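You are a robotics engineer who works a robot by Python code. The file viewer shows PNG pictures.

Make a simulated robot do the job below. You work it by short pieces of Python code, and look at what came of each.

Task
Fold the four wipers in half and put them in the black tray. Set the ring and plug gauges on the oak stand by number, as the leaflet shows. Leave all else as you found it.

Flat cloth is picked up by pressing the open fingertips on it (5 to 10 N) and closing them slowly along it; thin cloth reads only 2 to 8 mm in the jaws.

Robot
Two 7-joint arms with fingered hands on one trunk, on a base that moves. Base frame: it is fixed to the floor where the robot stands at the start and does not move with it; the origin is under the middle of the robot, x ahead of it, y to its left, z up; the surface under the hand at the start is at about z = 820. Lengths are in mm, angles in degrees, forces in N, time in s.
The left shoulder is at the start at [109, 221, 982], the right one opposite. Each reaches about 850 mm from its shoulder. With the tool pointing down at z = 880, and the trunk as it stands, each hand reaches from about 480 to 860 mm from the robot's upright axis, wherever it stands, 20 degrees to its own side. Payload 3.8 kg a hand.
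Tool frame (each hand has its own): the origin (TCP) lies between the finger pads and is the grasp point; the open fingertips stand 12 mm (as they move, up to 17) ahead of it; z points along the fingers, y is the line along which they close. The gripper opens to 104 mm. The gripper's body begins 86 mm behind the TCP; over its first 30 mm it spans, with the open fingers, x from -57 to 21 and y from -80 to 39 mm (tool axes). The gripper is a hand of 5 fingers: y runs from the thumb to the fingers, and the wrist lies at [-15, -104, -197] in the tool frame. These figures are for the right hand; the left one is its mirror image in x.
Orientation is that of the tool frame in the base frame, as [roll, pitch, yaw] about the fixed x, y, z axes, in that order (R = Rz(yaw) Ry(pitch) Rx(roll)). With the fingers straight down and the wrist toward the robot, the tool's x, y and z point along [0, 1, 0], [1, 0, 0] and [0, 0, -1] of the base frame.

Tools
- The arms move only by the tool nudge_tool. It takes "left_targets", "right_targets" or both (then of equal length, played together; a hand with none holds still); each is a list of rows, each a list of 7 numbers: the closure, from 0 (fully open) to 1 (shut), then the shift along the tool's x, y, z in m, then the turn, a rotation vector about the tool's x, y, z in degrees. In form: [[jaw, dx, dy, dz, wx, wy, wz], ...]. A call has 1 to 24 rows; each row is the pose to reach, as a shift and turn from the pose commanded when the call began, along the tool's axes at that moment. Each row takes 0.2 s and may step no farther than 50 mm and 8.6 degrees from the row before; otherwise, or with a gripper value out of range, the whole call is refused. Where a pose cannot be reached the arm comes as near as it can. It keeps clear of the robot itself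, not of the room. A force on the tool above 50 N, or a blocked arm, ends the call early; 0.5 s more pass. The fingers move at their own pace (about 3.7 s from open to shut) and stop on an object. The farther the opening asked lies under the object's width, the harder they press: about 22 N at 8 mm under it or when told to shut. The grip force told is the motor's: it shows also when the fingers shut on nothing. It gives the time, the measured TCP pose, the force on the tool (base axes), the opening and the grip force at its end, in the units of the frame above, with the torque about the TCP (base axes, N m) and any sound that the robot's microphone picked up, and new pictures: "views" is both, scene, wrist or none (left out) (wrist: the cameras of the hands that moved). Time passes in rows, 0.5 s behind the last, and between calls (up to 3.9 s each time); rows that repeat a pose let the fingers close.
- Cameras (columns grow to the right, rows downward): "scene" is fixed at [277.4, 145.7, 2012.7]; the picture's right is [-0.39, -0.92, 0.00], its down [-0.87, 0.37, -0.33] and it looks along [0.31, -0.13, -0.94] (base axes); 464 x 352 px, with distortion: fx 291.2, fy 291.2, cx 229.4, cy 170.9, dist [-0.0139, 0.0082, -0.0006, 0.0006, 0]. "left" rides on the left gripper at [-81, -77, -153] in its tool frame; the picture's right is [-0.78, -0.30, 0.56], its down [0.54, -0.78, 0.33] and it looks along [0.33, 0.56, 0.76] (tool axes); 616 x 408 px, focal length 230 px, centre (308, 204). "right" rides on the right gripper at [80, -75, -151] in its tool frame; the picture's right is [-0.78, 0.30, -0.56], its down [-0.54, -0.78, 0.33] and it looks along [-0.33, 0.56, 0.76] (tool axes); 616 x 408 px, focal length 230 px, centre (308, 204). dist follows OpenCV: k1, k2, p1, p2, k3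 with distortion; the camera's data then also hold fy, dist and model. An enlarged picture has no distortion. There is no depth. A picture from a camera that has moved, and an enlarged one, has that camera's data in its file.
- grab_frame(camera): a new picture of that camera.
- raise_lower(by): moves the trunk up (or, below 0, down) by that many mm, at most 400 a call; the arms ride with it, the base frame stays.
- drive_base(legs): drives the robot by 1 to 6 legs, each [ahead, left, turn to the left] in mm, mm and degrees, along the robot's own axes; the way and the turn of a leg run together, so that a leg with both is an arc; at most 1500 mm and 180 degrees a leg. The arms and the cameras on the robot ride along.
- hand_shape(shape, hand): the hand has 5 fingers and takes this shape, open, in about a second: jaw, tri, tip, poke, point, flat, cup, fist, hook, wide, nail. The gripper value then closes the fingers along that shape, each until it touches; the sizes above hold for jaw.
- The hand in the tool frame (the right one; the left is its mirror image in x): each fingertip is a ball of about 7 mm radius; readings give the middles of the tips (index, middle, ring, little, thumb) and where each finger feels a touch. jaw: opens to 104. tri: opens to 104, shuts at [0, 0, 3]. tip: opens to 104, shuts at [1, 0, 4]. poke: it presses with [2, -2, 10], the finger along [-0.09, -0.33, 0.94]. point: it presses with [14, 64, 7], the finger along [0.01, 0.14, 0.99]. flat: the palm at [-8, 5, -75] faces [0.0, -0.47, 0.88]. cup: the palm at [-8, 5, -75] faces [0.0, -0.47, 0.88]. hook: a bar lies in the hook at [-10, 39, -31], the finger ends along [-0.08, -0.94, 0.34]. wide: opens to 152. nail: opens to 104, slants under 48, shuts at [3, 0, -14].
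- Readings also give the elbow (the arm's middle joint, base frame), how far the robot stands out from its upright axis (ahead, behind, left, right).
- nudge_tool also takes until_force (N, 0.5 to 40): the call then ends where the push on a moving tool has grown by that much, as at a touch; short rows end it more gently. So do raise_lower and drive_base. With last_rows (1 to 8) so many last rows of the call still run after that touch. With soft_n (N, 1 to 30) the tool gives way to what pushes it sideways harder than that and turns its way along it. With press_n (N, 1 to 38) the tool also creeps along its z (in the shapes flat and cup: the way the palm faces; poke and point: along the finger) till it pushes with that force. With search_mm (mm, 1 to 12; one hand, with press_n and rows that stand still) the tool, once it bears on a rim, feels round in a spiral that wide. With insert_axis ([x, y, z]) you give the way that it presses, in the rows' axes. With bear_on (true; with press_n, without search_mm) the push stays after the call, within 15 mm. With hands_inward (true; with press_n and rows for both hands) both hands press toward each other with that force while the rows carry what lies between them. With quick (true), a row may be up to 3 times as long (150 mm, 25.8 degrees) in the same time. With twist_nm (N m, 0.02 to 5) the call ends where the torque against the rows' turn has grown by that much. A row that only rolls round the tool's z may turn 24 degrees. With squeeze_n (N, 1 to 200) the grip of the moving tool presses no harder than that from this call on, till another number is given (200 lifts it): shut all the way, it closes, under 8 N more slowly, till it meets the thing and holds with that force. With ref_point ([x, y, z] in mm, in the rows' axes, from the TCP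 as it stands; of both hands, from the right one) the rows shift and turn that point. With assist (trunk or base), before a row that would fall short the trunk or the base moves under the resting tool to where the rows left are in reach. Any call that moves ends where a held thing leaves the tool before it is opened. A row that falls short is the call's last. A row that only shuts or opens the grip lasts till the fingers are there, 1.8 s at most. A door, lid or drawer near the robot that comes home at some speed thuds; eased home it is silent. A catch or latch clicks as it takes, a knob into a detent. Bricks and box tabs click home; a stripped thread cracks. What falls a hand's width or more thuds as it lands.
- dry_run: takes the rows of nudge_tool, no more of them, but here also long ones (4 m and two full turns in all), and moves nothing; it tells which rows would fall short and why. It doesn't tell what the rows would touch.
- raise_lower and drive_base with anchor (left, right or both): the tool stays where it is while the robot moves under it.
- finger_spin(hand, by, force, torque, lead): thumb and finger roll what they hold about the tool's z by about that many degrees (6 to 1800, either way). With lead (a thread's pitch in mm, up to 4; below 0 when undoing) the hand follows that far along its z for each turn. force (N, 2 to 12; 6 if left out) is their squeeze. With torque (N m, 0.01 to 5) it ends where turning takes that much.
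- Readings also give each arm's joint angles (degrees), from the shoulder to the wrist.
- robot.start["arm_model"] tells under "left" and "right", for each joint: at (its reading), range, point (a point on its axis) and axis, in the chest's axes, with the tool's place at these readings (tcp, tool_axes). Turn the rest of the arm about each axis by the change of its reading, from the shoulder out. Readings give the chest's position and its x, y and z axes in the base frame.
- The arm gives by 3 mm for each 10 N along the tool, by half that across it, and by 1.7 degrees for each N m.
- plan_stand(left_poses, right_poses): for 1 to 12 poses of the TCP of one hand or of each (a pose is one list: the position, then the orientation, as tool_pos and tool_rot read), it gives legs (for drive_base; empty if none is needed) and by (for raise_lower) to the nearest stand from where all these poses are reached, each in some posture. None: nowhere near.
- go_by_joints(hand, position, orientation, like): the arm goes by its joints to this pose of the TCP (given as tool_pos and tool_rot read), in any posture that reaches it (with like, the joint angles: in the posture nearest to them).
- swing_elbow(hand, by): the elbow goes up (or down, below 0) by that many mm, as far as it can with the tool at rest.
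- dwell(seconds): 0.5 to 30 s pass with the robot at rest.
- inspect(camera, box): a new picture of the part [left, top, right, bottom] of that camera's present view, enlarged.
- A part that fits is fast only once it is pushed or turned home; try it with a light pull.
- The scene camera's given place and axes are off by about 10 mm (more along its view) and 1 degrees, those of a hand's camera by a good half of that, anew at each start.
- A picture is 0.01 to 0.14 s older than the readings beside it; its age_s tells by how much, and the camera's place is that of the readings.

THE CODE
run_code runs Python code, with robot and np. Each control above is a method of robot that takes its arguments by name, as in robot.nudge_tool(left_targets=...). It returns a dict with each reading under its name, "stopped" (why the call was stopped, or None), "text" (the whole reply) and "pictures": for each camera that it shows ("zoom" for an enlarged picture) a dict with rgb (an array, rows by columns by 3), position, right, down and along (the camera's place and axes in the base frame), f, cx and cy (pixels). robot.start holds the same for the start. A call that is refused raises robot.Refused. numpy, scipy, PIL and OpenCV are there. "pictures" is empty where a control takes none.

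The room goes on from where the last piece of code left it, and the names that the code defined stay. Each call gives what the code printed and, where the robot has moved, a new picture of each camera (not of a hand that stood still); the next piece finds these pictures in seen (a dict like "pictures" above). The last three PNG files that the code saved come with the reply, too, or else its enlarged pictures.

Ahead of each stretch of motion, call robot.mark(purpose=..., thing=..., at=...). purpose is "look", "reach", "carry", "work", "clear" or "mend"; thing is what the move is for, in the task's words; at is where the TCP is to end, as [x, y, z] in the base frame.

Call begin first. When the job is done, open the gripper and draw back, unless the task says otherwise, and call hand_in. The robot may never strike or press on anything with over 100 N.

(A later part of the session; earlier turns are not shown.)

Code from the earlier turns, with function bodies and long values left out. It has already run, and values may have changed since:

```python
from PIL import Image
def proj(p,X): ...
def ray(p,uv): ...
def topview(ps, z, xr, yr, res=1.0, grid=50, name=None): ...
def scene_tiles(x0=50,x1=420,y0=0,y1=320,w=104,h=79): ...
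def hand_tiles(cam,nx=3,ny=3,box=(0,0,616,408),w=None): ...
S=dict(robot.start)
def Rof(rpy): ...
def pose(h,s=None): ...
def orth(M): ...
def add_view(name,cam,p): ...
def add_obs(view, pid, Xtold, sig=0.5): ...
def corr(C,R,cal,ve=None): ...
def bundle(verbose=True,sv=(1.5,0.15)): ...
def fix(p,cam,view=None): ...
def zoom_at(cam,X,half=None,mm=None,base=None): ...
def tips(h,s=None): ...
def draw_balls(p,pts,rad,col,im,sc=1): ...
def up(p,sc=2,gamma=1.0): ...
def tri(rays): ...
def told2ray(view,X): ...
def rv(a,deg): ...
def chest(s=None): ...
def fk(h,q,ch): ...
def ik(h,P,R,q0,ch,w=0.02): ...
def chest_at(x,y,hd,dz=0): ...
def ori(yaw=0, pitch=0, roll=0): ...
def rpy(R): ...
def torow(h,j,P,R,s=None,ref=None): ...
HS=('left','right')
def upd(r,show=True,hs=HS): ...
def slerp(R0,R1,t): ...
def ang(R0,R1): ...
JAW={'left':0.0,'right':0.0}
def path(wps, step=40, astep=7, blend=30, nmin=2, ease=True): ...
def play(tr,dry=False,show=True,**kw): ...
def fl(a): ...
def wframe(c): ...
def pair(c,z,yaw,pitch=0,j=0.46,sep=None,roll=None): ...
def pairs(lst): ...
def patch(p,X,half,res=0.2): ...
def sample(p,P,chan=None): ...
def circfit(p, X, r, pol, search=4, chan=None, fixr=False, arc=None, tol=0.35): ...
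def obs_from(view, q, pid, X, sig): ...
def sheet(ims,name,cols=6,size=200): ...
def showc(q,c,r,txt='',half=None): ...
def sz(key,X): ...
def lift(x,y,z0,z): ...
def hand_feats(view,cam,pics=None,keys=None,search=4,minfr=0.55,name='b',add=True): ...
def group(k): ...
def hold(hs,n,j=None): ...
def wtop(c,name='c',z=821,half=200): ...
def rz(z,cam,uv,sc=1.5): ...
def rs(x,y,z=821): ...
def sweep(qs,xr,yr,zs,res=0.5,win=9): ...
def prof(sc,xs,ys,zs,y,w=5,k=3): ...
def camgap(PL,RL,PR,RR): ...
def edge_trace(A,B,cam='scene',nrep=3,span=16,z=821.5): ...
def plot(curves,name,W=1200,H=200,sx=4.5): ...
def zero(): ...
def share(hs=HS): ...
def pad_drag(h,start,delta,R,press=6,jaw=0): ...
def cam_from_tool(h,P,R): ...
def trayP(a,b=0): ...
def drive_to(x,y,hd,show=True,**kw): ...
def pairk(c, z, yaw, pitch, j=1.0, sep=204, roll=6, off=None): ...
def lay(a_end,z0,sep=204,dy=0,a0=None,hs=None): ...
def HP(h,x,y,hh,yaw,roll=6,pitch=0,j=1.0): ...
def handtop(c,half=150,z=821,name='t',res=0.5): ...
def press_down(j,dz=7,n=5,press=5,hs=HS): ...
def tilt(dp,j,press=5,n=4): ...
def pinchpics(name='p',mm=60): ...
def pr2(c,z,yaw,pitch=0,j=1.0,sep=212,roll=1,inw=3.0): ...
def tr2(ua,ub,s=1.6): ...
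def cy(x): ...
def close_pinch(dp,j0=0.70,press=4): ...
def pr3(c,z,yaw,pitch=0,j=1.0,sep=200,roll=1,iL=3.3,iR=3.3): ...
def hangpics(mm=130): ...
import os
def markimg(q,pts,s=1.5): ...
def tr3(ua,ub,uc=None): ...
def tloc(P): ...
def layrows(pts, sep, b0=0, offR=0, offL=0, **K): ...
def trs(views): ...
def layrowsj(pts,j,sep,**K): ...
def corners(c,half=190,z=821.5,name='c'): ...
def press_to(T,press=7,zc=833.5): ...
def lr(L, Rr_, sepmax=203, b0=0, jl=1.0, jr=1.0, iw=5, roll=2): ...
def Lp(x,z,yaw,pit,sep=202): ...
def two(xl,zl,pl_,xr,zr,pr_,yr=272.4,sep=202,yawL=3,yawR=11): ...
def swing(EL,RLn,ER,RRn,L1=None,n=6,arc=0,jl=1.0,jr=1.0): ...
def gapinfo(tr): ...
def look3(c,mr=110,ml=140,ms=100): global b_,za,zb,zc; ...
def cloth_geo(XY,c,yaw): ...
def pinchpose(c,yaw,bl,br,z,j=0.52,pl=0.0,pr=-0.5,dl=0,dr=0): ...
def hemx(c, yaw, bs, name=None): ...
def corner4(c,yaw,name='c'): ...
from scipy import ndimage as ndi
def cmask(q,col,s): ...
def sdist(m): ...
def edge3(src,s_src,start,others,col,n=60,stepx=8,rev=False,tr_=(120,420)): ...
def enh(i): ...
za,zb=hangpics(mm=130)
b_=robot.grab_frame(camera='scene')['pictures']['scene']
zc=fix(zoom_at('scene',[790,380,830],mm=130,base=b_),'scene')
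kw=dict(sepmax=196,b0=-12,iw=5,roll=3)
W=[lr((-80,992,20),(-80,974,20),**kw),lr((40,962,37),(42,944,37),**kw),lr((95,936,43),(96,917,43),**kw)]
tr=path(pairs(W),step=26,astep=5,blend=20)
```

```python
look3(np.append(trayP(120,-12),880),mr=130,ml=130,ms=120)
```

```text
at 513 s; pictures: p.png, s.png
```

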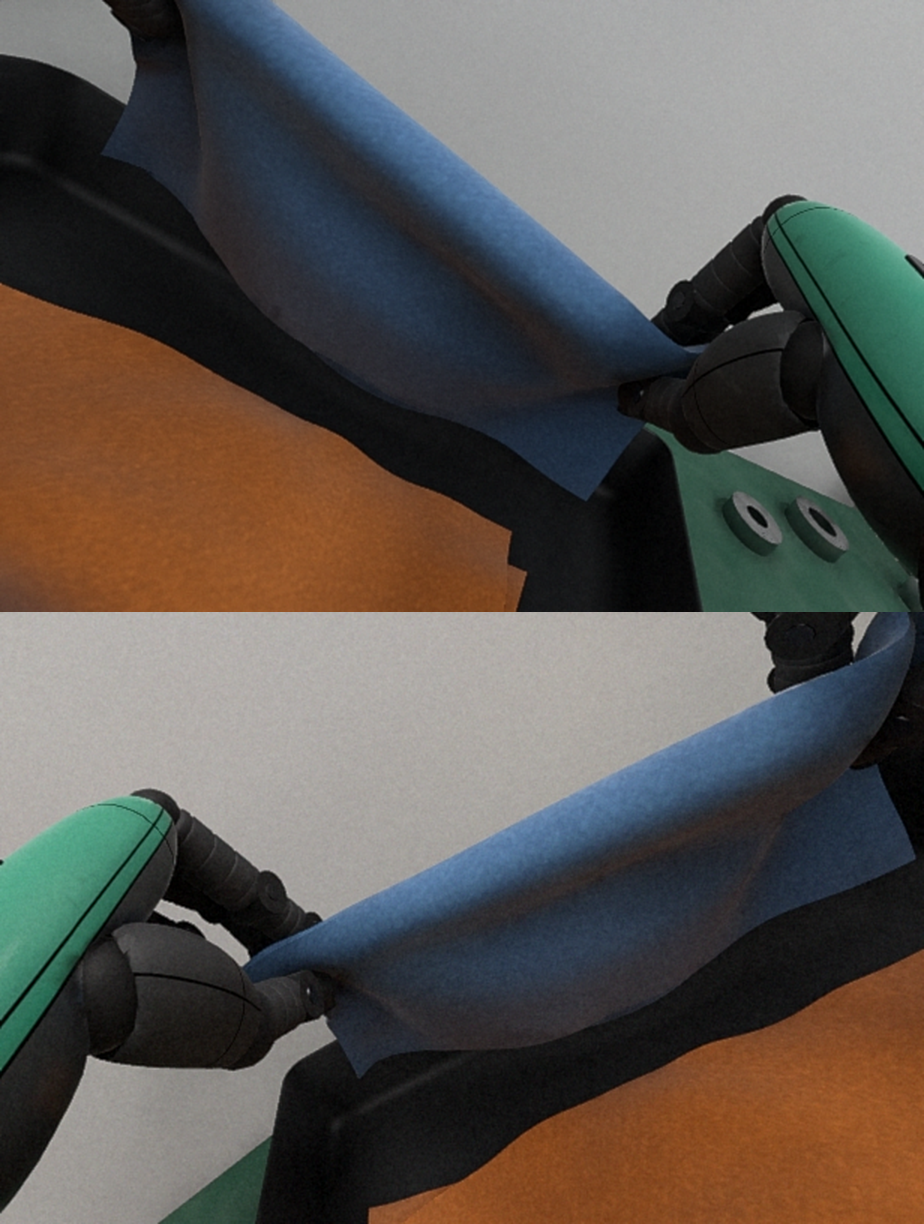

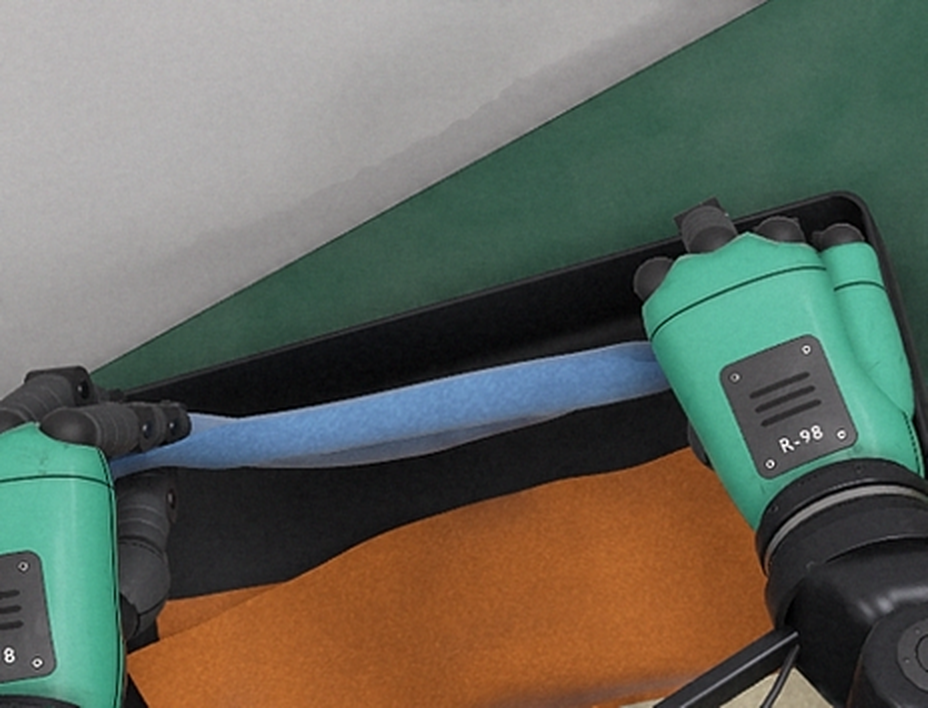

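```python
for nm,ua,ub in [('nl',(102,153),(359,466)),('nr',(587,501),(914,246)),('orFR',(511,531),None)]:
    if ub: X,e=tr3(ua,ub); print(nm,X.round(1),tloc(X).round(),np.round(e,1))
# hem profile
Dm=sdist(cmask(zb,'blue',1.5))
for u in [(150,172),(200,228),(240,283),(290,335),(340,378),(400,406),(470,428),(530,465)]:
    d=ray(za,np.array(u)/1.5); ts=np.arange(180,400,0.5); X=za['position']+ts[:,None]*d; uv=proj(zb,X)*1.5
    v=ndi.map_coordinates(Dm,[uv[:,1],uv[:,0]],order=1,mode='constant',cval=-50); k=np.where(np.sign(v[1:])!=np.sign(v[:-1]))[0]
    print(u,[(tloc(X[j]).round().tolist(),round(X[j][2])) for j in k])
for h in HS: print(h,tloc(pose(h)[0]).round())
```

```text
nl [929.5 459.  870.5] [112. 105.] [3.2 3.2]
nr [915.3 225.  835.3] [ 120. -129.] [3.8 3.8]
(150, 172) [([81.0, 65.0], 894), ([186.0, 137.0], 837)]
(200, 228) [([145.0, 83.0], 848)]
(240, 283) []
(290, 335) []
(340, 378) []
(400, 406) []
(470, 428) [([107.0, -62.0], 853), ([190.0, -68.0], 796)]
(530, 465) [([63.0, -83.0], 881), ([191.0, -112.0], 793)]
left [95. 86.]
right [  96. -109.]
at 513 s; pictures: none, as the robot has not moved
```

```python
def on_sphere(q,u,s,C,Rr_):
    d=ray(q,np.array(u)/s); o=q['position']-C; b=o@d; disc=b*b-(o@o-Rr_**2)
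    return None if disc<0 else [q['position']+d*(-b+sg*np.sqrt(disc)) for sg in (-1,1)]
for nm,q,u,h,L in [('nl',zb,(359,466),'left',95),('nl',za,(102,153),'left',95),('nr',za,(587,501),'right',70),('nr',zb,(914,246),'right',70),('nr',za,(587,501),'right',80),('nr',zb,(914,246),'right',80)]:
    Xs=on_sphere(q,u,1.5,tips(h)[4],L); print(nm,L,None if Xs is None else [(tloc(X).round().tolist(),round(X[2])) for X in Xs])
```

```text
nl 95 [([2.0, 57.0], 946), ([136.0, 117.0], 850)]
nl 95 [([15.0, 28.0], 927), ([142.0, 125.0], 858)]
nr 70 [([23.0, -91.0], 908), ([115.0, -128.0], 843)]
nr 70 [([39.0, -62.0], 902), ([110.0, -121.0], 839)]
nr 80 [([14.0, -88.0], 914), ([124.0, -132.0], 837)]
nr 80 [([31.0, -56.0], 909), ([118.0, -128.0], 833)]
at 513 s; pictures: none, as the robot has not moved
```

```python
W=[lr((88,909,42),(98,900,43),**kw),lr((68,894,39),(81,883,39),**kw),lr((48,872,35),(64,864,35),**kw),lr((36,853,32),(54,850,32),**kw)]
tr=path(pairs(W),step=16,astep=4,blend=8); gapinfo(tr)
robot.mark(purpose='carry',thing='blue wiper',at=[round(a) for a in W[-1]['right'][1]])
r=play(tr)
b_=robot.grab_frame(camera='scene')['pictures']['scene']; _=wtop((808,365),'c',half=190,z=828)
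```

```text
9 gap [40, 39, 39, 39, 39, 38, 38, 37, 37]
t 515.1 stopped: None base [20.4, 340.5, 0.1] chest z 996.7
  left [852.8, 445.9, 853.7] [148.0, 2.6, 78.3] F [0.5, -0.2, 0.0] w 0.0 g 22.3 q [100, 31, -75, 70, 36, -36, 49]
  right [852.2, 251.1, 850.2] [147.5, -3.0, 91.1] F [0.3, 0.8, 0.5] w 0.0 g 22.1 q [98, 24, -73, 70, 20, -48, 64]
   left joints allow a turn about the tool's z of [10.0, -90.0]
   right joints allow a turn about the tool's z of [70.0, -30.0]
at 515 s; pictures: scene, right, left, c.png
```

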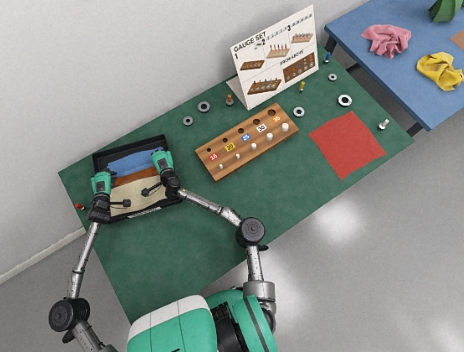

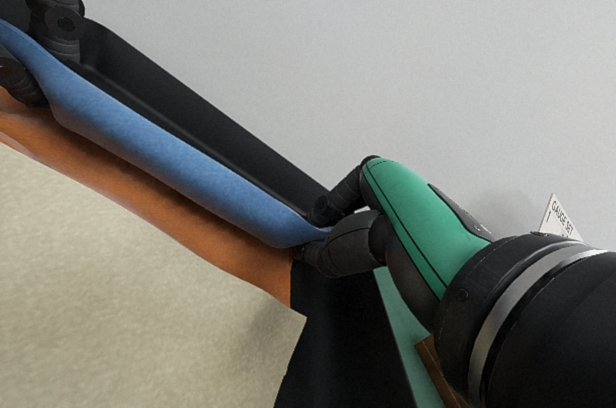

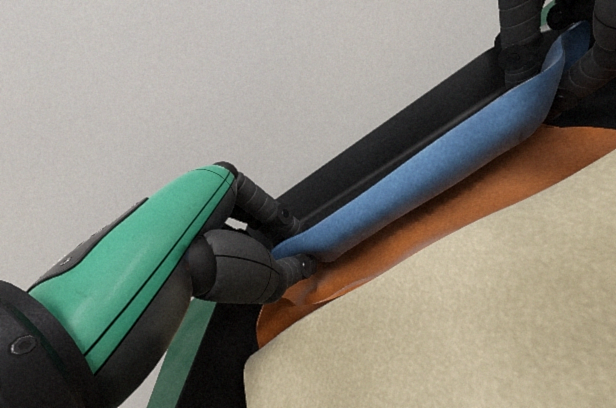

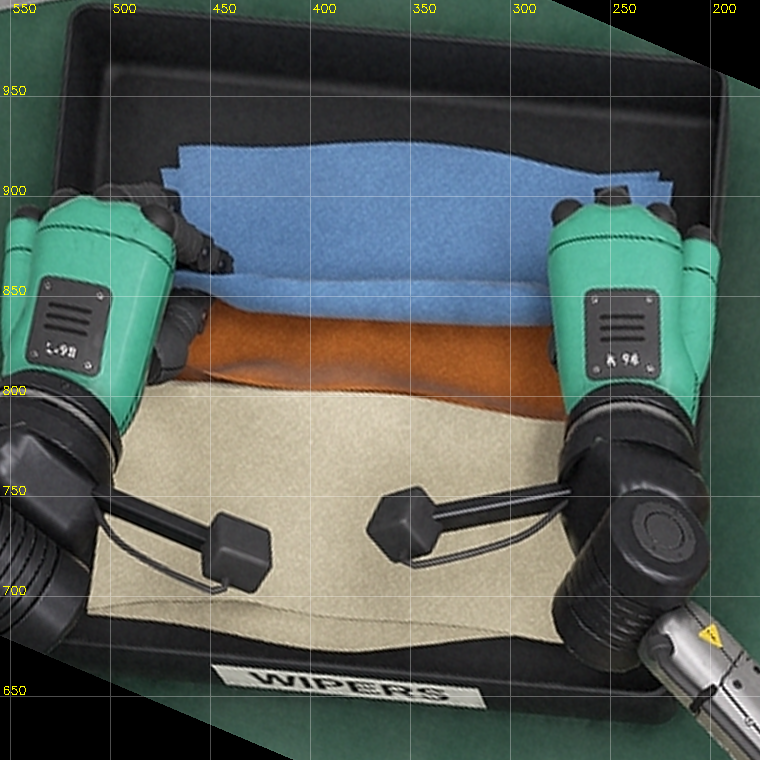

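```python
robot.mark(purpose='clear',thing='blue wiper',at=[670,270,945])
k2=dict(sepmax=198,b0=-12,iw=5,roll=3,jl=0.58,jr=0.58)
A=lr((33,857,31),(50,855,31),**k2)
tr={h:[(0.58,pose(h)[0]+(A[h][1]-pose(h)[0])*t,slerp(pose(h)[1],A[h][2],t)) for t in (0.1,0.25,0.45,0.65,0.85,1.0,1.0)] for h in HS}
JAW['left']=JAW['right']=0.58
W=[A,lr((8,867,25),(16,861,26),**k2),lr((-18,890,18),(-16,880,19),**k2),lr((-60,925,10),(-60,920,10),**k2),lr((-190,950,3),(-190,950,3),**k2)]
t2=path(pairs(W),step=20,astep=4,blend=8)
tr={h:tr[h]+t2[h][1:] for h in HS}; gapinfo(tr); print([(int(tloc(P)[0]),int(P[2])) for j,P,R in tr['right']])
r=play(tr)
b_=robot.grab_frame(camera='scene')['pictures']['scene']; _=wtop((808,365),'c',half=190,z=828)
```

```text
22 gap [36, 36, 37, 38, 38, 39, 39, 38, 36, 35, 34, 33, 31, 30, 29, 29, 28, 28, 27, 27, 26, 26]
[(54, 850), (53, 851), (52, 852), (51, 853), (50, 854), (50, 855), (50, 855), (36, 857), (18, 861), (1, 869), (-15, 879), (-29, 892), (-43, 905), (-58, 917), (-76, 923), (-94, 928), (-113, 932), (-132, 936), (-150, 940), (-169, 945), (-183, 948), (-189, 950)]
t 519.9 stopped: None base [20.4, 340.5, 0.1] chest z 996.4
  left [626.2, 469.4, 949.5] [176.7, 2.9, 79.6] F [0.3, 0.3, -0.3] w 42.9 g 0.0 q [115, 49, -70, 106, 72, -83, 47]
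  right [608.8, 271.8, 951.0] [177.1, -2.9, 89.8] F [0.4, -0.1, 0.3] w 44.6 g 0.0 q [111, 35, -64, 106, 61, -97, 64]
   left joints allow a turn about the tool's z of [120.0, -130.0]
   right joints allow a turn about the tool's z of [120.0, -140.0]
at 520 s; pictures: scene, right, left, c.png
```

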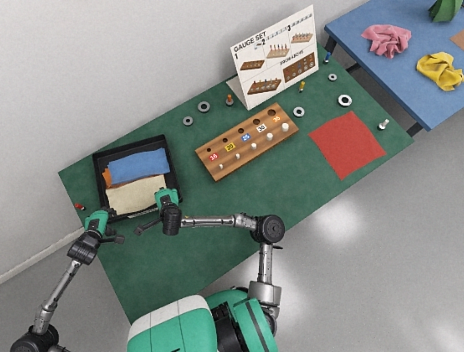

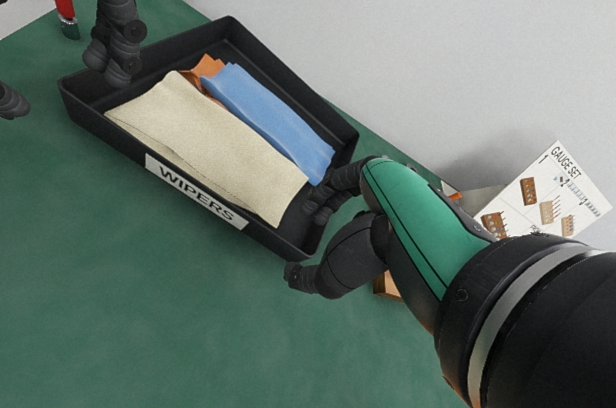

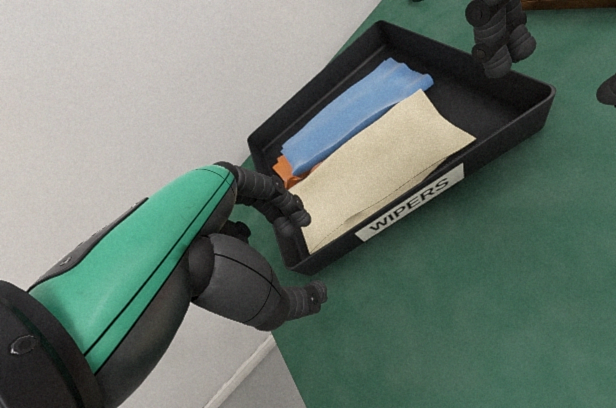

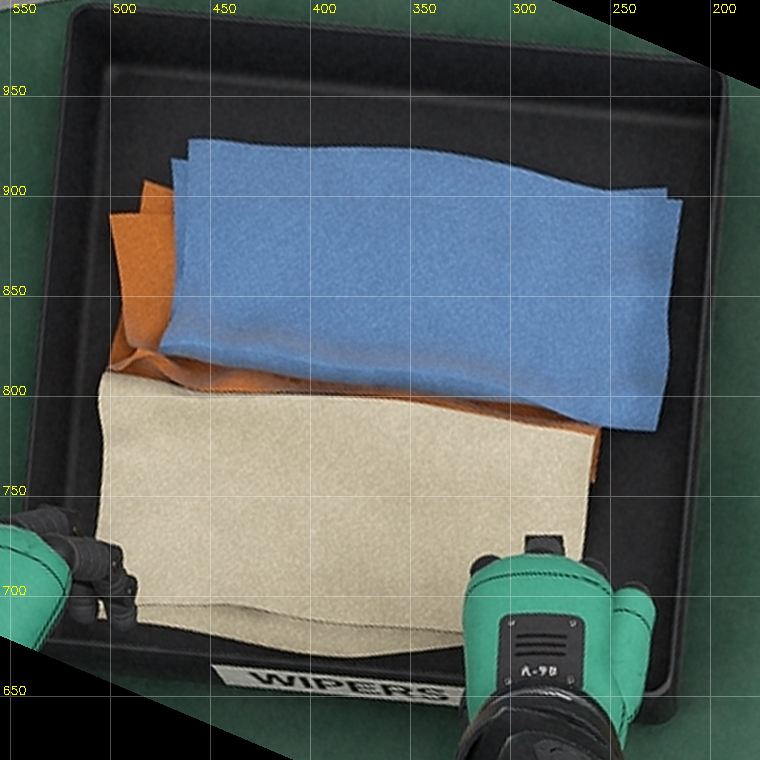

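```python
b_=robot.grab_frame(camera='scene')['pictures']['scene']
XY=corners((601,-544)); gR=cloth_geo(XY,np.array([601,-544.]),6.4)
TR=pinchpose(gR[0],gR[1],gR[2]-21,gR[3]+22,841,j=0.33,pl=-0.3,pr=-0.8); print(camgap(*TR['left'][1:],*TR['right'][1:]))
for bx,by in [(20,-560),(30,-540),(0,-560)]:
    ch=chest_at(bx,by,0); print(bx,by,[ (lambda o:(o[0].round().astype(int).tolist(),round(o[1],1),fk(h,o[0],ch)[2][3].round().tolist()))(ik(h,TR[h][1],TR[h][2],np.array([100,43,-71,120,53,-95,70]),ch)) for h in HS])
Image.fromarray(zoom_at('scene',[400,-900,780],mm=420,base=b_)['rgb']).resize((928,704),Image.LANCZOS).save('s.png')
```

```text
b 100 far 126.0 near -120.8
b 0 far 133.2 near -119.3
b -108 far 125.5 near -123.3
[[711.5, -406.0], [739.0, -651.0], [491.5, -678.0], [463.0, -432.5]] [ 601.2 -541.9] 6.5 121.6 -130.2
20.847558052890363
20 -560 [([99, 48, -68, 118, 55, -91, 67], np.float64(0.0), [344.0, -144.0, 952.0]), ([100, 42, -68, 110, 59, -84, 53], np.float64(0.0), [358.0, -960.0, 949.0])]
30 -540 [([100, 45, -69, 119, 55, -93, 70], np.float64(0.0), [363.0, -135.0, 951.0]), ([99, 47, -67, 113, 60, -83, 52], np.float64(0.0), [353.0, -958.0, 949.0])]
0 -560 [([100, 46, -69, 113, 55, -89, 65], np.float64(0.0), [330.0, -151.0, 952.0]), ([100, 40, -68, 105, 58, -82, 51], np.float64(0.0), [344.0, -952.0, 950.0])]
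at 520 s; pictures: c.png, s.png
```

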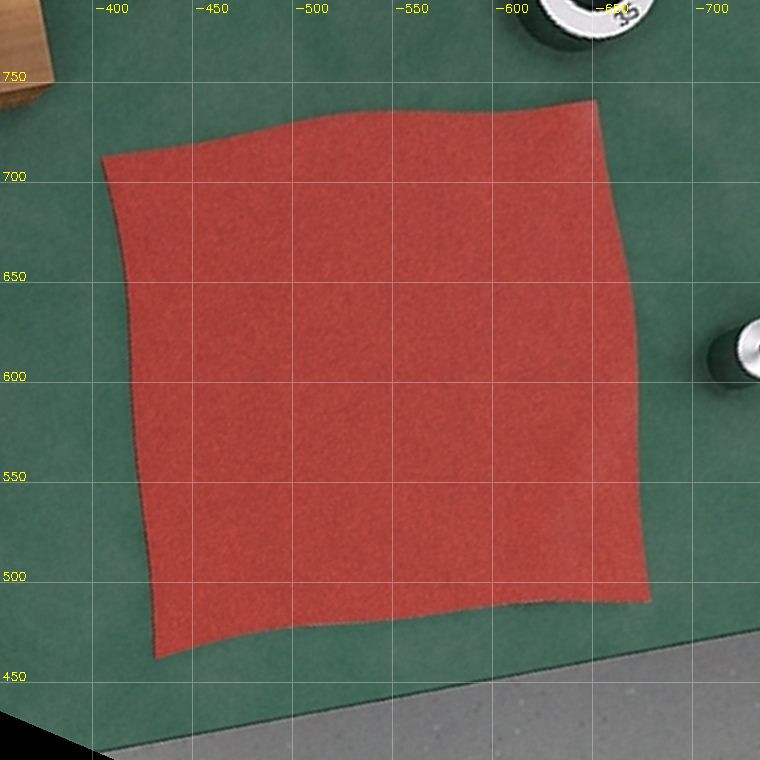

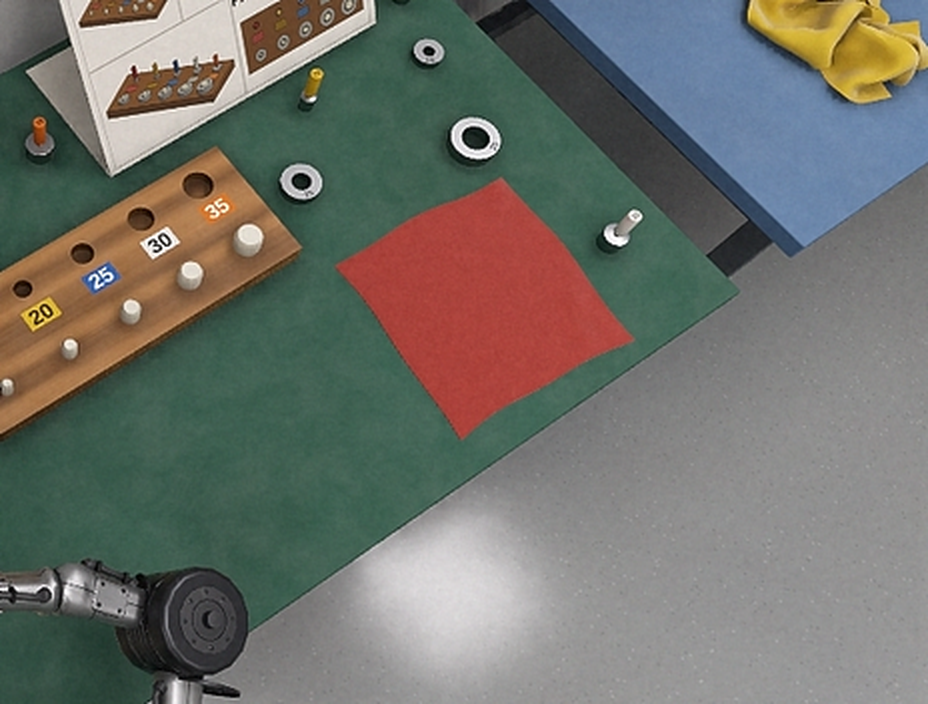

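```python
TR=pinchpose(gR[0],gR[1],gR[2]-21,gR[3]+22,842,j=0.33,pl=-0.3,pr=-0.8,dl=2.6,dr=1.1)
robot.mark(purpose='reach',thing='red wiper',at=[round(a) for a in TR['right'][1]])
r=drive_to(10,-560,0)
tr=path({h:[TR[h]] for h in HS},step=24,astep=5); tr={h:[(0.33,P,R) for j,P,R in tr[h]] for h in HS}; gapinfo(tr); r=play(tr); zero()
for h in HS: print(h,TR[h][1].round(1),tips(h)[[0,1,4]].round(1).tolist())
handtop((603,-546),half=190); os.remove('_t.png')
```

```text
t 524.7 stopped: None base [2.1, -541.9, -0.8] chest z 996.3
  left [609.1, -418.0, 949.6] [176.7, 3.0, 79.0] F [0.2, 0.3, -0.4] w 42.9 g 0.1 q [115, 49, -70, 106, 72, -83, 47]
  right [589.7, -616.0, 950.8] [177.2, -2.9, 89.3] F [0.3, 0.4, 0.3] w 44.6 g 0.1 q [111, 35, -64, 106, 61, -97, 64]
7 gap [26, 25, 23, 22, 21, 21, 21]
t 526.4 stopped: None base [2.0, -541.7, -0.8] chest z 996.6
  left [592.5, -441.8, 841.5] [-179.5, 1.3, 92.8] F [-0.1, 0.6, -0.2] w 71.6 g 0.1 q [108, 45, -78, 113, 59, -86, 70]
  right [615.2, -649.7, 841.9] [-179.2, -1.1, 100.1] F [0.1, 0.3, 0.6] w 67.2 g 0.0 q [100, 42, -68, 106, 59, -82, 49]
   left joints allow a turn about the tool's z of [200.0, -140.0]
   right joints allow a turn about the tool's z of [140.0, -130.0]
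left [ 592.4 -441.6  842. ] [[634.6, -448.6, 837.5], [633.3, -431.0, 837.2], [549.6, -443.3, 838.5]]
right [ 614.6 -649.2  842. ] [[653.4, -634.7, 837.5], [657.9, -650.9, 837.5], [573.7, -657.1, 840.1]]
at 526 s; pictures: scene, right, left, t.png
```

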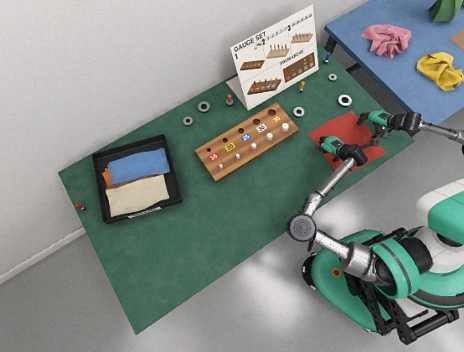

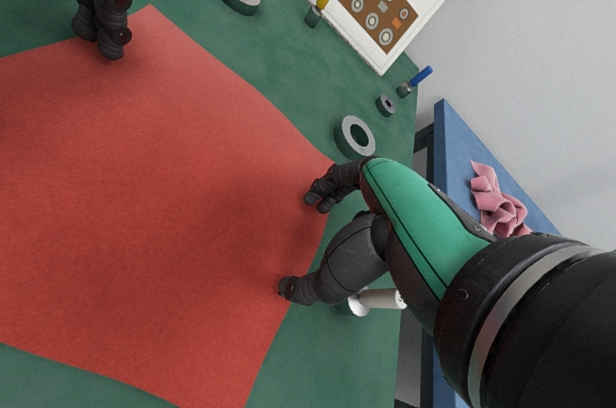

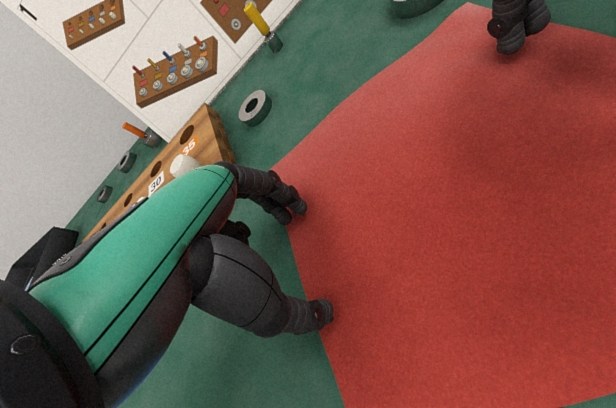

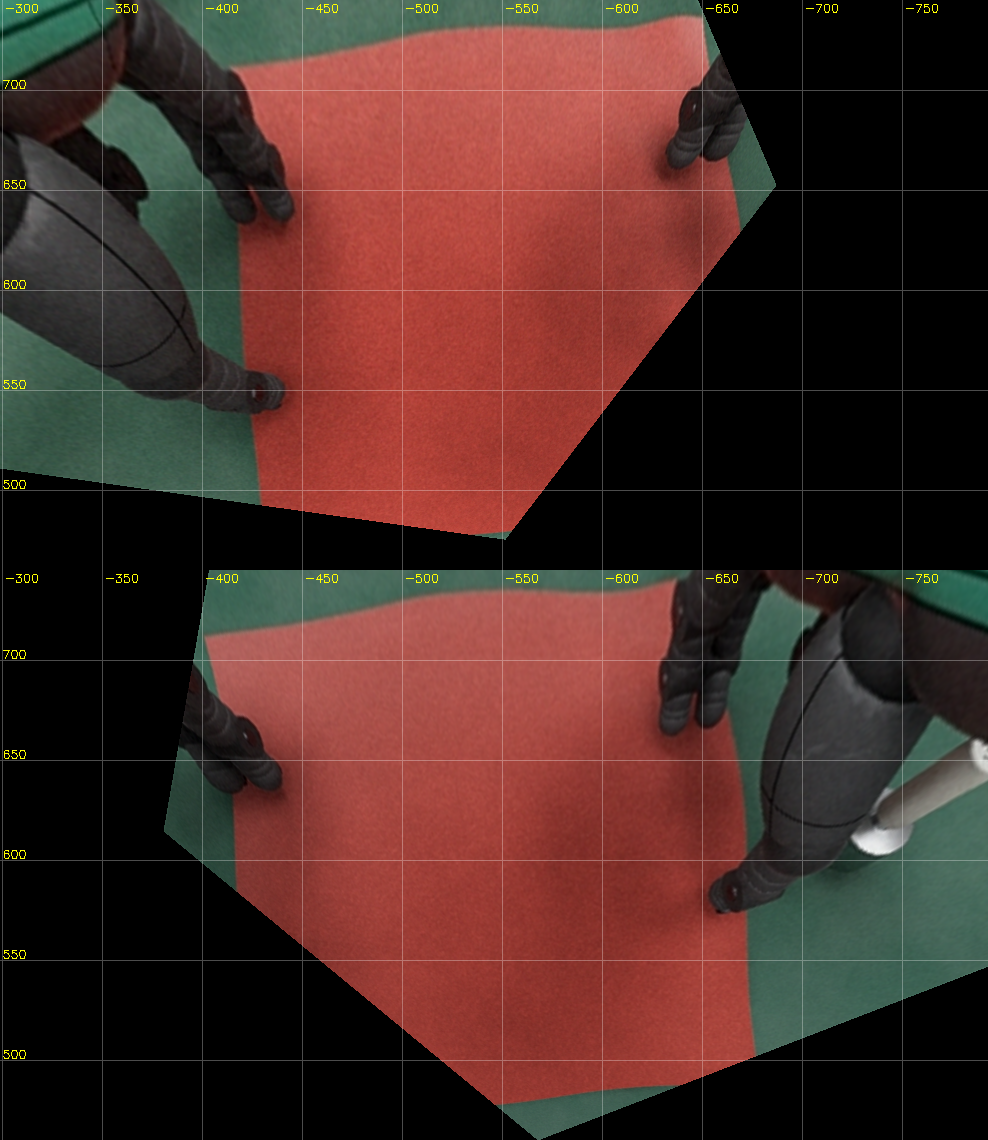

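```python
TR['right']=(0.33,TR['right'][1]+[0,4.5,0],ori(8.5,-1.2,1.3)); TR['left']=(0.33,TR['left'][1]+[0,-1,0],TR['left'][2])
robot.mark(purpose='work',thing='red wiper',at=[615,-645,832])
r=press_to(TR,press=7); pinchpics(mm=70)
```

```text
t 528.1 stopped: None base [2.1, -541.7, -0.8] chest z 996.8
  left [592.5, -442.9, 832.4] [179.4, 1.1, 93.5] F [0.0, 1.4, 7.1] w 70.5 g 0.0 q [107, 45, -79, 113, 56, -86, 71]
  right [614.3, -645.0, 832.9] [-179.7, -1.3, 98.1] F [1.5, -1.5, 7.8] w 68.3 g 0.0 q [99, 42, -68, 106, 57, -82, 52]
   left_mean force [0.81, 0.8, 8.9]
   right_mean force [0.98, -1.14, 8.33]
   left joints allow a turn about the tool's z of [200.0, -140.0]
   right joints allow a turn about the tool's z of [140.0, -130.0]
left load 7.3 centre x,y 12.9 21.3 tips [[-8.8, 41.8, 3.8], [9.1, 41.9, 4.4], [0.7, -42.9, 3.4]]
right load 7.2 centre x,y -8.3 47.1 tips [[8.0, 40.3, 4.0], [-8.8, 41.9, 3.6], [-0.2, -43.3, 3.1]]
left [[634.8, -449.2, 829.2], [633.8, -431.3, 828.3], [549.7, -444.9, 828.5]]
right [[653.0, -631.3, 828.9], [657.0, -647.7, 828.9], [571.4, -651.2, 830.0]]
at 528 s; pictures: scene, right, left, p.png
```

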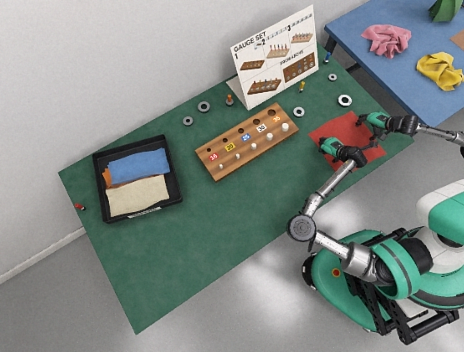

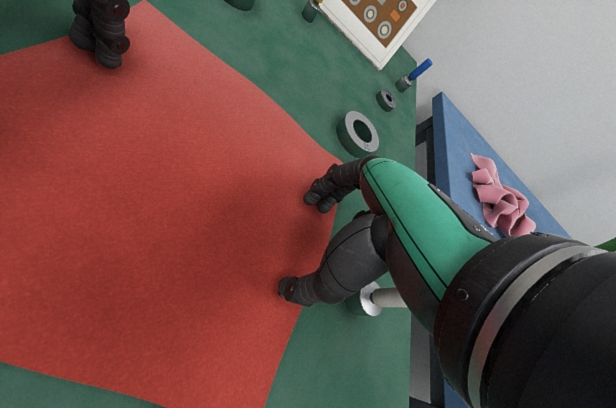

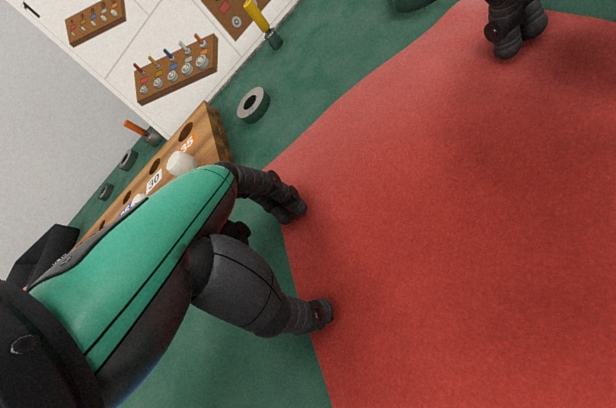

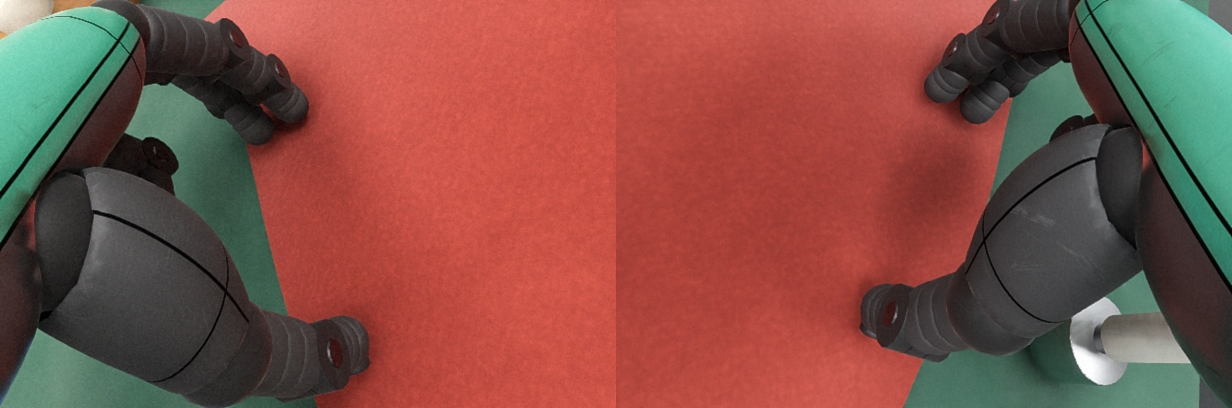

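```python
rows={'left_targets':[[0.33,0,0,0,-a,0,0] for a in (0.4,0.7,0.7,0.7)],'right_targets':[[0.33,0,0,0,-a,0,0] for a in (0.8,1.4,1.4,1.4)]}
r=upd(robot.nudge_tool(**rows,press_n=7)); share()
```

```text
t 529.4 stopped: None base [2.1, -541.8, -0.8] chest z 996.8
  left [592.5, -442.9, 832.3] [179.3, 1.5, 93.5] F [0.0, 0.5, 7.9] w 70.7 g 0.0 q [107, 46, -79, 114, 56, -85, 71]
  right [614.5, -644.8, 833.6] [179.2, -1.4, 98.1] F [2.6, -0.8, 7.8] w 72.1 g 0.9 q [98, 42, -68, 107, 56, -81, 52]
   left_mean force [0.09, 0.39, 7.54]
   right_mean force [1.46, -0.8, 7.4]
   left joints allow a turn about the tool's z of [210.0, -130.0]
   right joints allow a turn about the tool's z of [140.0, -140.0]
left load 8.1 centre x,y 7.0 -25.7 tips [[-8.8, 41.8, 3.8], [9.1, 41.9, 4.4], [0.7, -42.9, 3.4]]
right load 7.2 centre x,y -5.4 -1.8 tips [[8.0, 40.3, 4.0], [-9.7, 41.7, 4.6], [-0.3, -42.9, 3.4]]
at 529 s; pictures: scene, right
```

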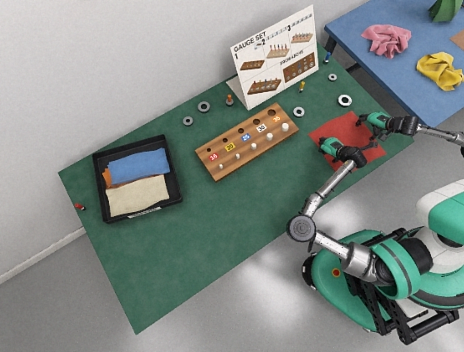

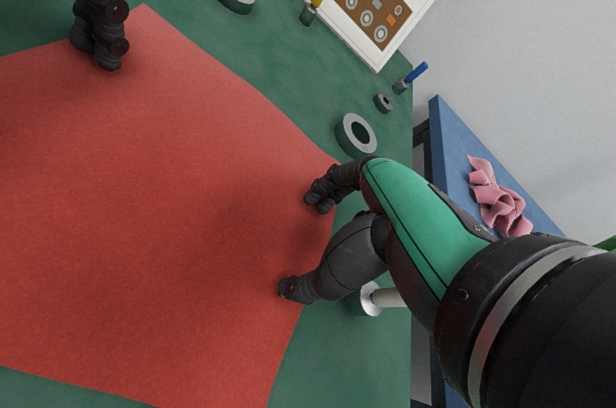

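```python
rows={'left_targets':[[0.33,0,0,0,0.33,0,0]]*2+[[1.0,0,0,0,0.33,0,0]]*9,'right_targets':[[0.33,0,0,0,0,0,0]]*2+[[1.0,0,0,0,0,0,0]]*9}
r=upd(robot.nudge_tool(**rows,press_n=6)); JAW['left']=JAW['right']=1.0; share()
pinchpics(); handtop((603,-546),half=190); os.remove('_t.png')
b_=robot.grab_frame(camera='scene')['pictures']['scene']; _=wtop((603,-546),'c',half=190)
```

```text
t 535.2 stopped: None base [2.1, -541.8, -0.8] chest z 996.7
  left [591.7, -443.5, 829.4] [179.6, 1.4, 93.5] F [-1.6, -1.3, 7.2] w 9.5 g 21.7 q [107, 45, -79, 114, 56, -85, 71]
  right [614.5, -644.5, 832.9] [179.4, -1.5, 98.2] F [1.9, 0.8, 5.4] w 10.3 g 22.8 q [98, 42, -68, 107, 56, -81, 52]
   left_mean force [-0.36, 0.25, 5.48]
   right_mean force [1.26, 0.37, 5.98]
   left joints allow a turn about the tool's z of [210.0, -130.0]
   right joints allow a turn about the tool's z of [140.0, -140.0]
left load 7.4 centre x,y 7.5 -4.1 tips [[-7.1, -4.1, 1.9], [8.7, 14.0, 0.8], [2.1, -8.1, -0.4]]
right load 4.8 centre x,y 1.6 8.5 tips [[7.8, 11.4, 3.4], [-11.1, 9.7, 2.6], [2.2, -3.4, -0.5]]
at 535 s; pictures: scene, right, left, p.png, t.png, c.png
```

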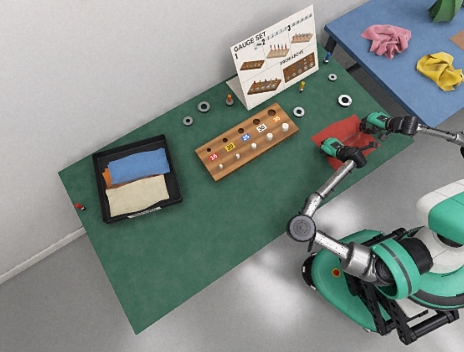

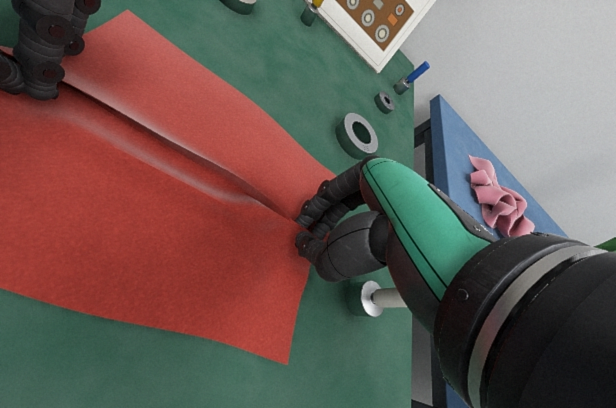

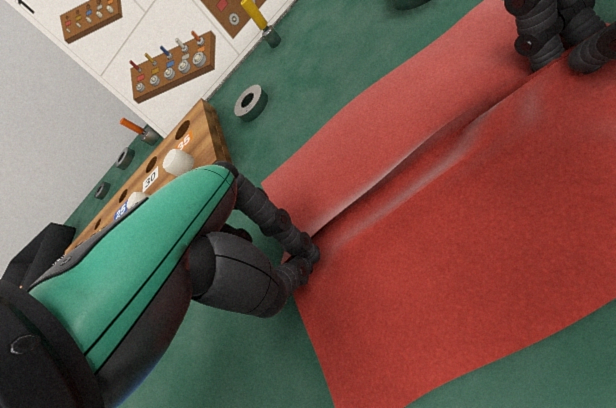

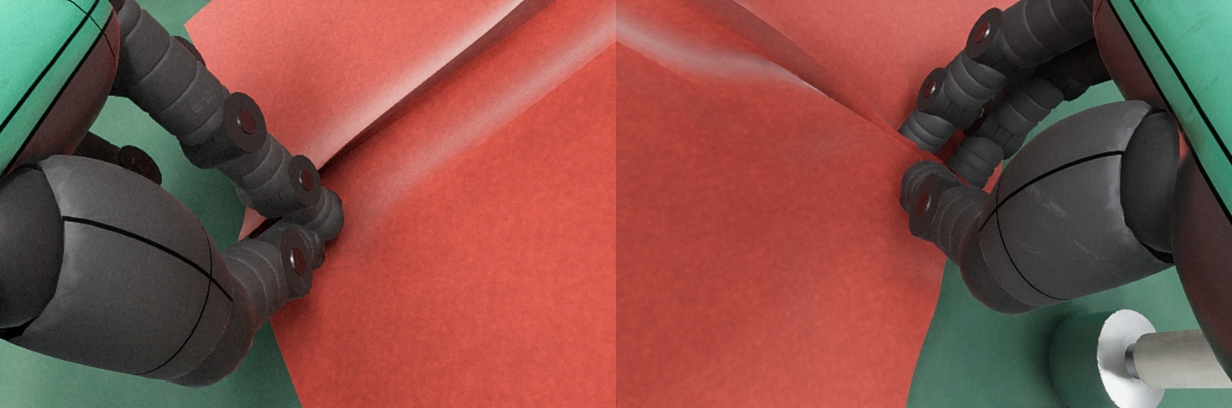

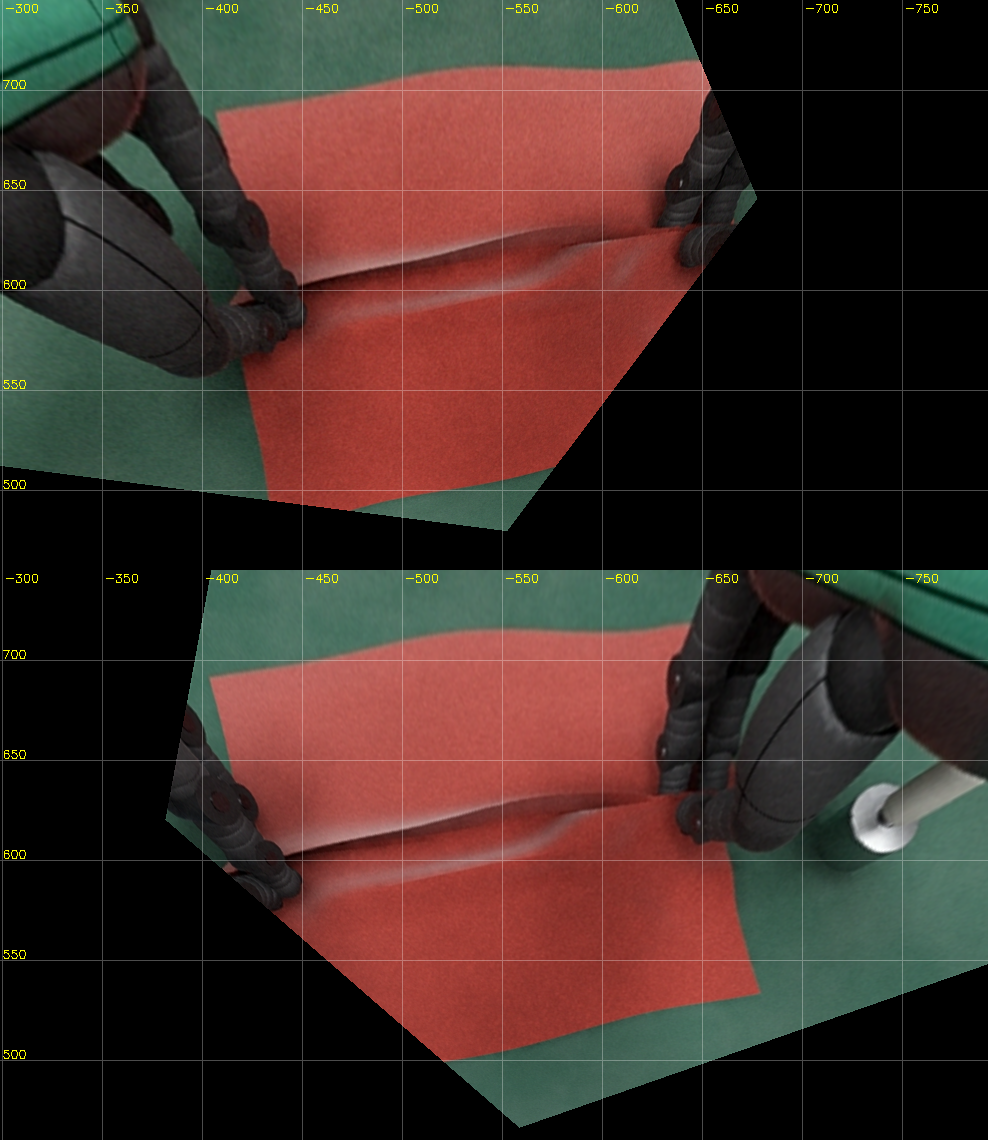

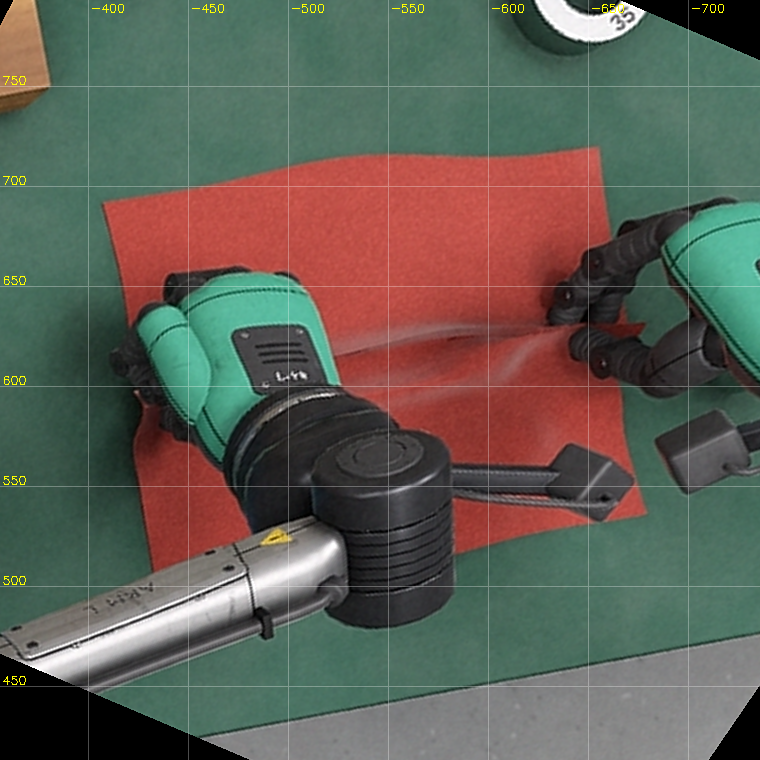

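```python
robot.mark(purpose='work',thing='red wiper',at=[590,-625,1000])
K=dict(sep=200,roll=1.5,iL=3.5,iR=3)
tr=path(pairs([pr3((603,-544),880,6.4,0.5,**K),pr3((600,-540),950,4,3,**K),pr3((590,-528),1005,0,6,**K)]),step=24,astep=5,blend=25); gapinfo(tr)
r=play(tr); print(S['right_fingertips'],S['left_fingertips'])
```

```text
10 gap [12, 12, 13, 13, 13, 13, 14, 14, 14, 14]
t 537.7 stopped: None base [2.1, -541.7, -0.8] chest z 996.7
  left [590.9, -428.0, 1001.2] [174.5, 1.4, 86.4] F [0.4, 0.1, -0.6] w 7.3 g 21.6 q [120, 44, -66, 107, 70, -93, 55]
  right [590.5, -627.8, 1001.9] [174.3, -1.3, 93.3] F [0.1, 0.4, 0.1] w 5.9 g 21.5 q [115, 34, -60, 104, 63, -99, 56]
   left joints allow a turn about the tool's z of [130.0, -120.0]
   right joints allow a turn about the tool's z of [120.0, -130.0]
[[8.7, 12.2, 4.9], [-9.8, 8.5, 5.3], [-25.7, -3.6, -66.0], [-36.4, -5.3, -70.0], [2.0, -3.8, -0.4]] [[-6.1, -5.1, 1.2], [9.0, 13.2, -0.4], [24.6, -4.4, -65.5], [36.9, -6.0, -69.8], [4.4, -3.0, -1.5]]
at 538 s; pictures: scene, right, left
```

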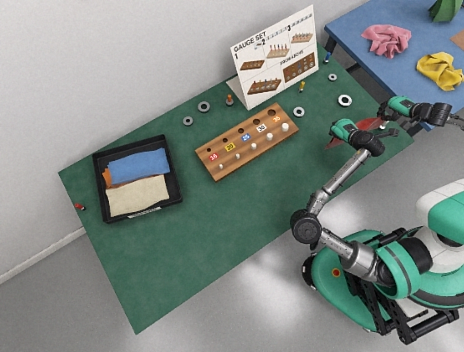

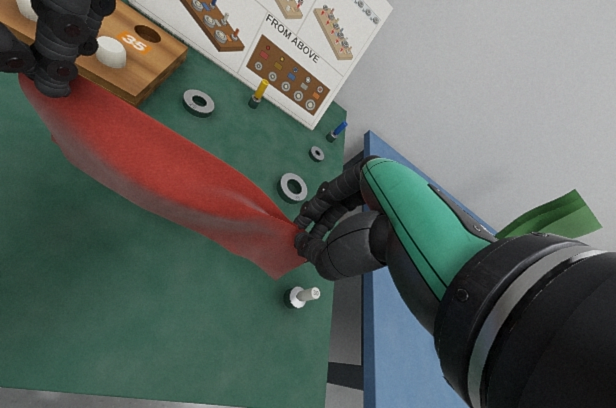

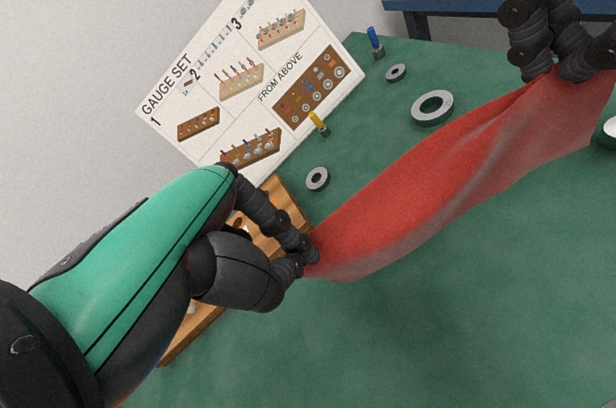

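```python
look3((pose('left')[0]+pose('right')[0])/2-[0,0,55],mr=140,ml=140,ms=130)
```

```text
at 538 s; pictures: p.png, s.png
```

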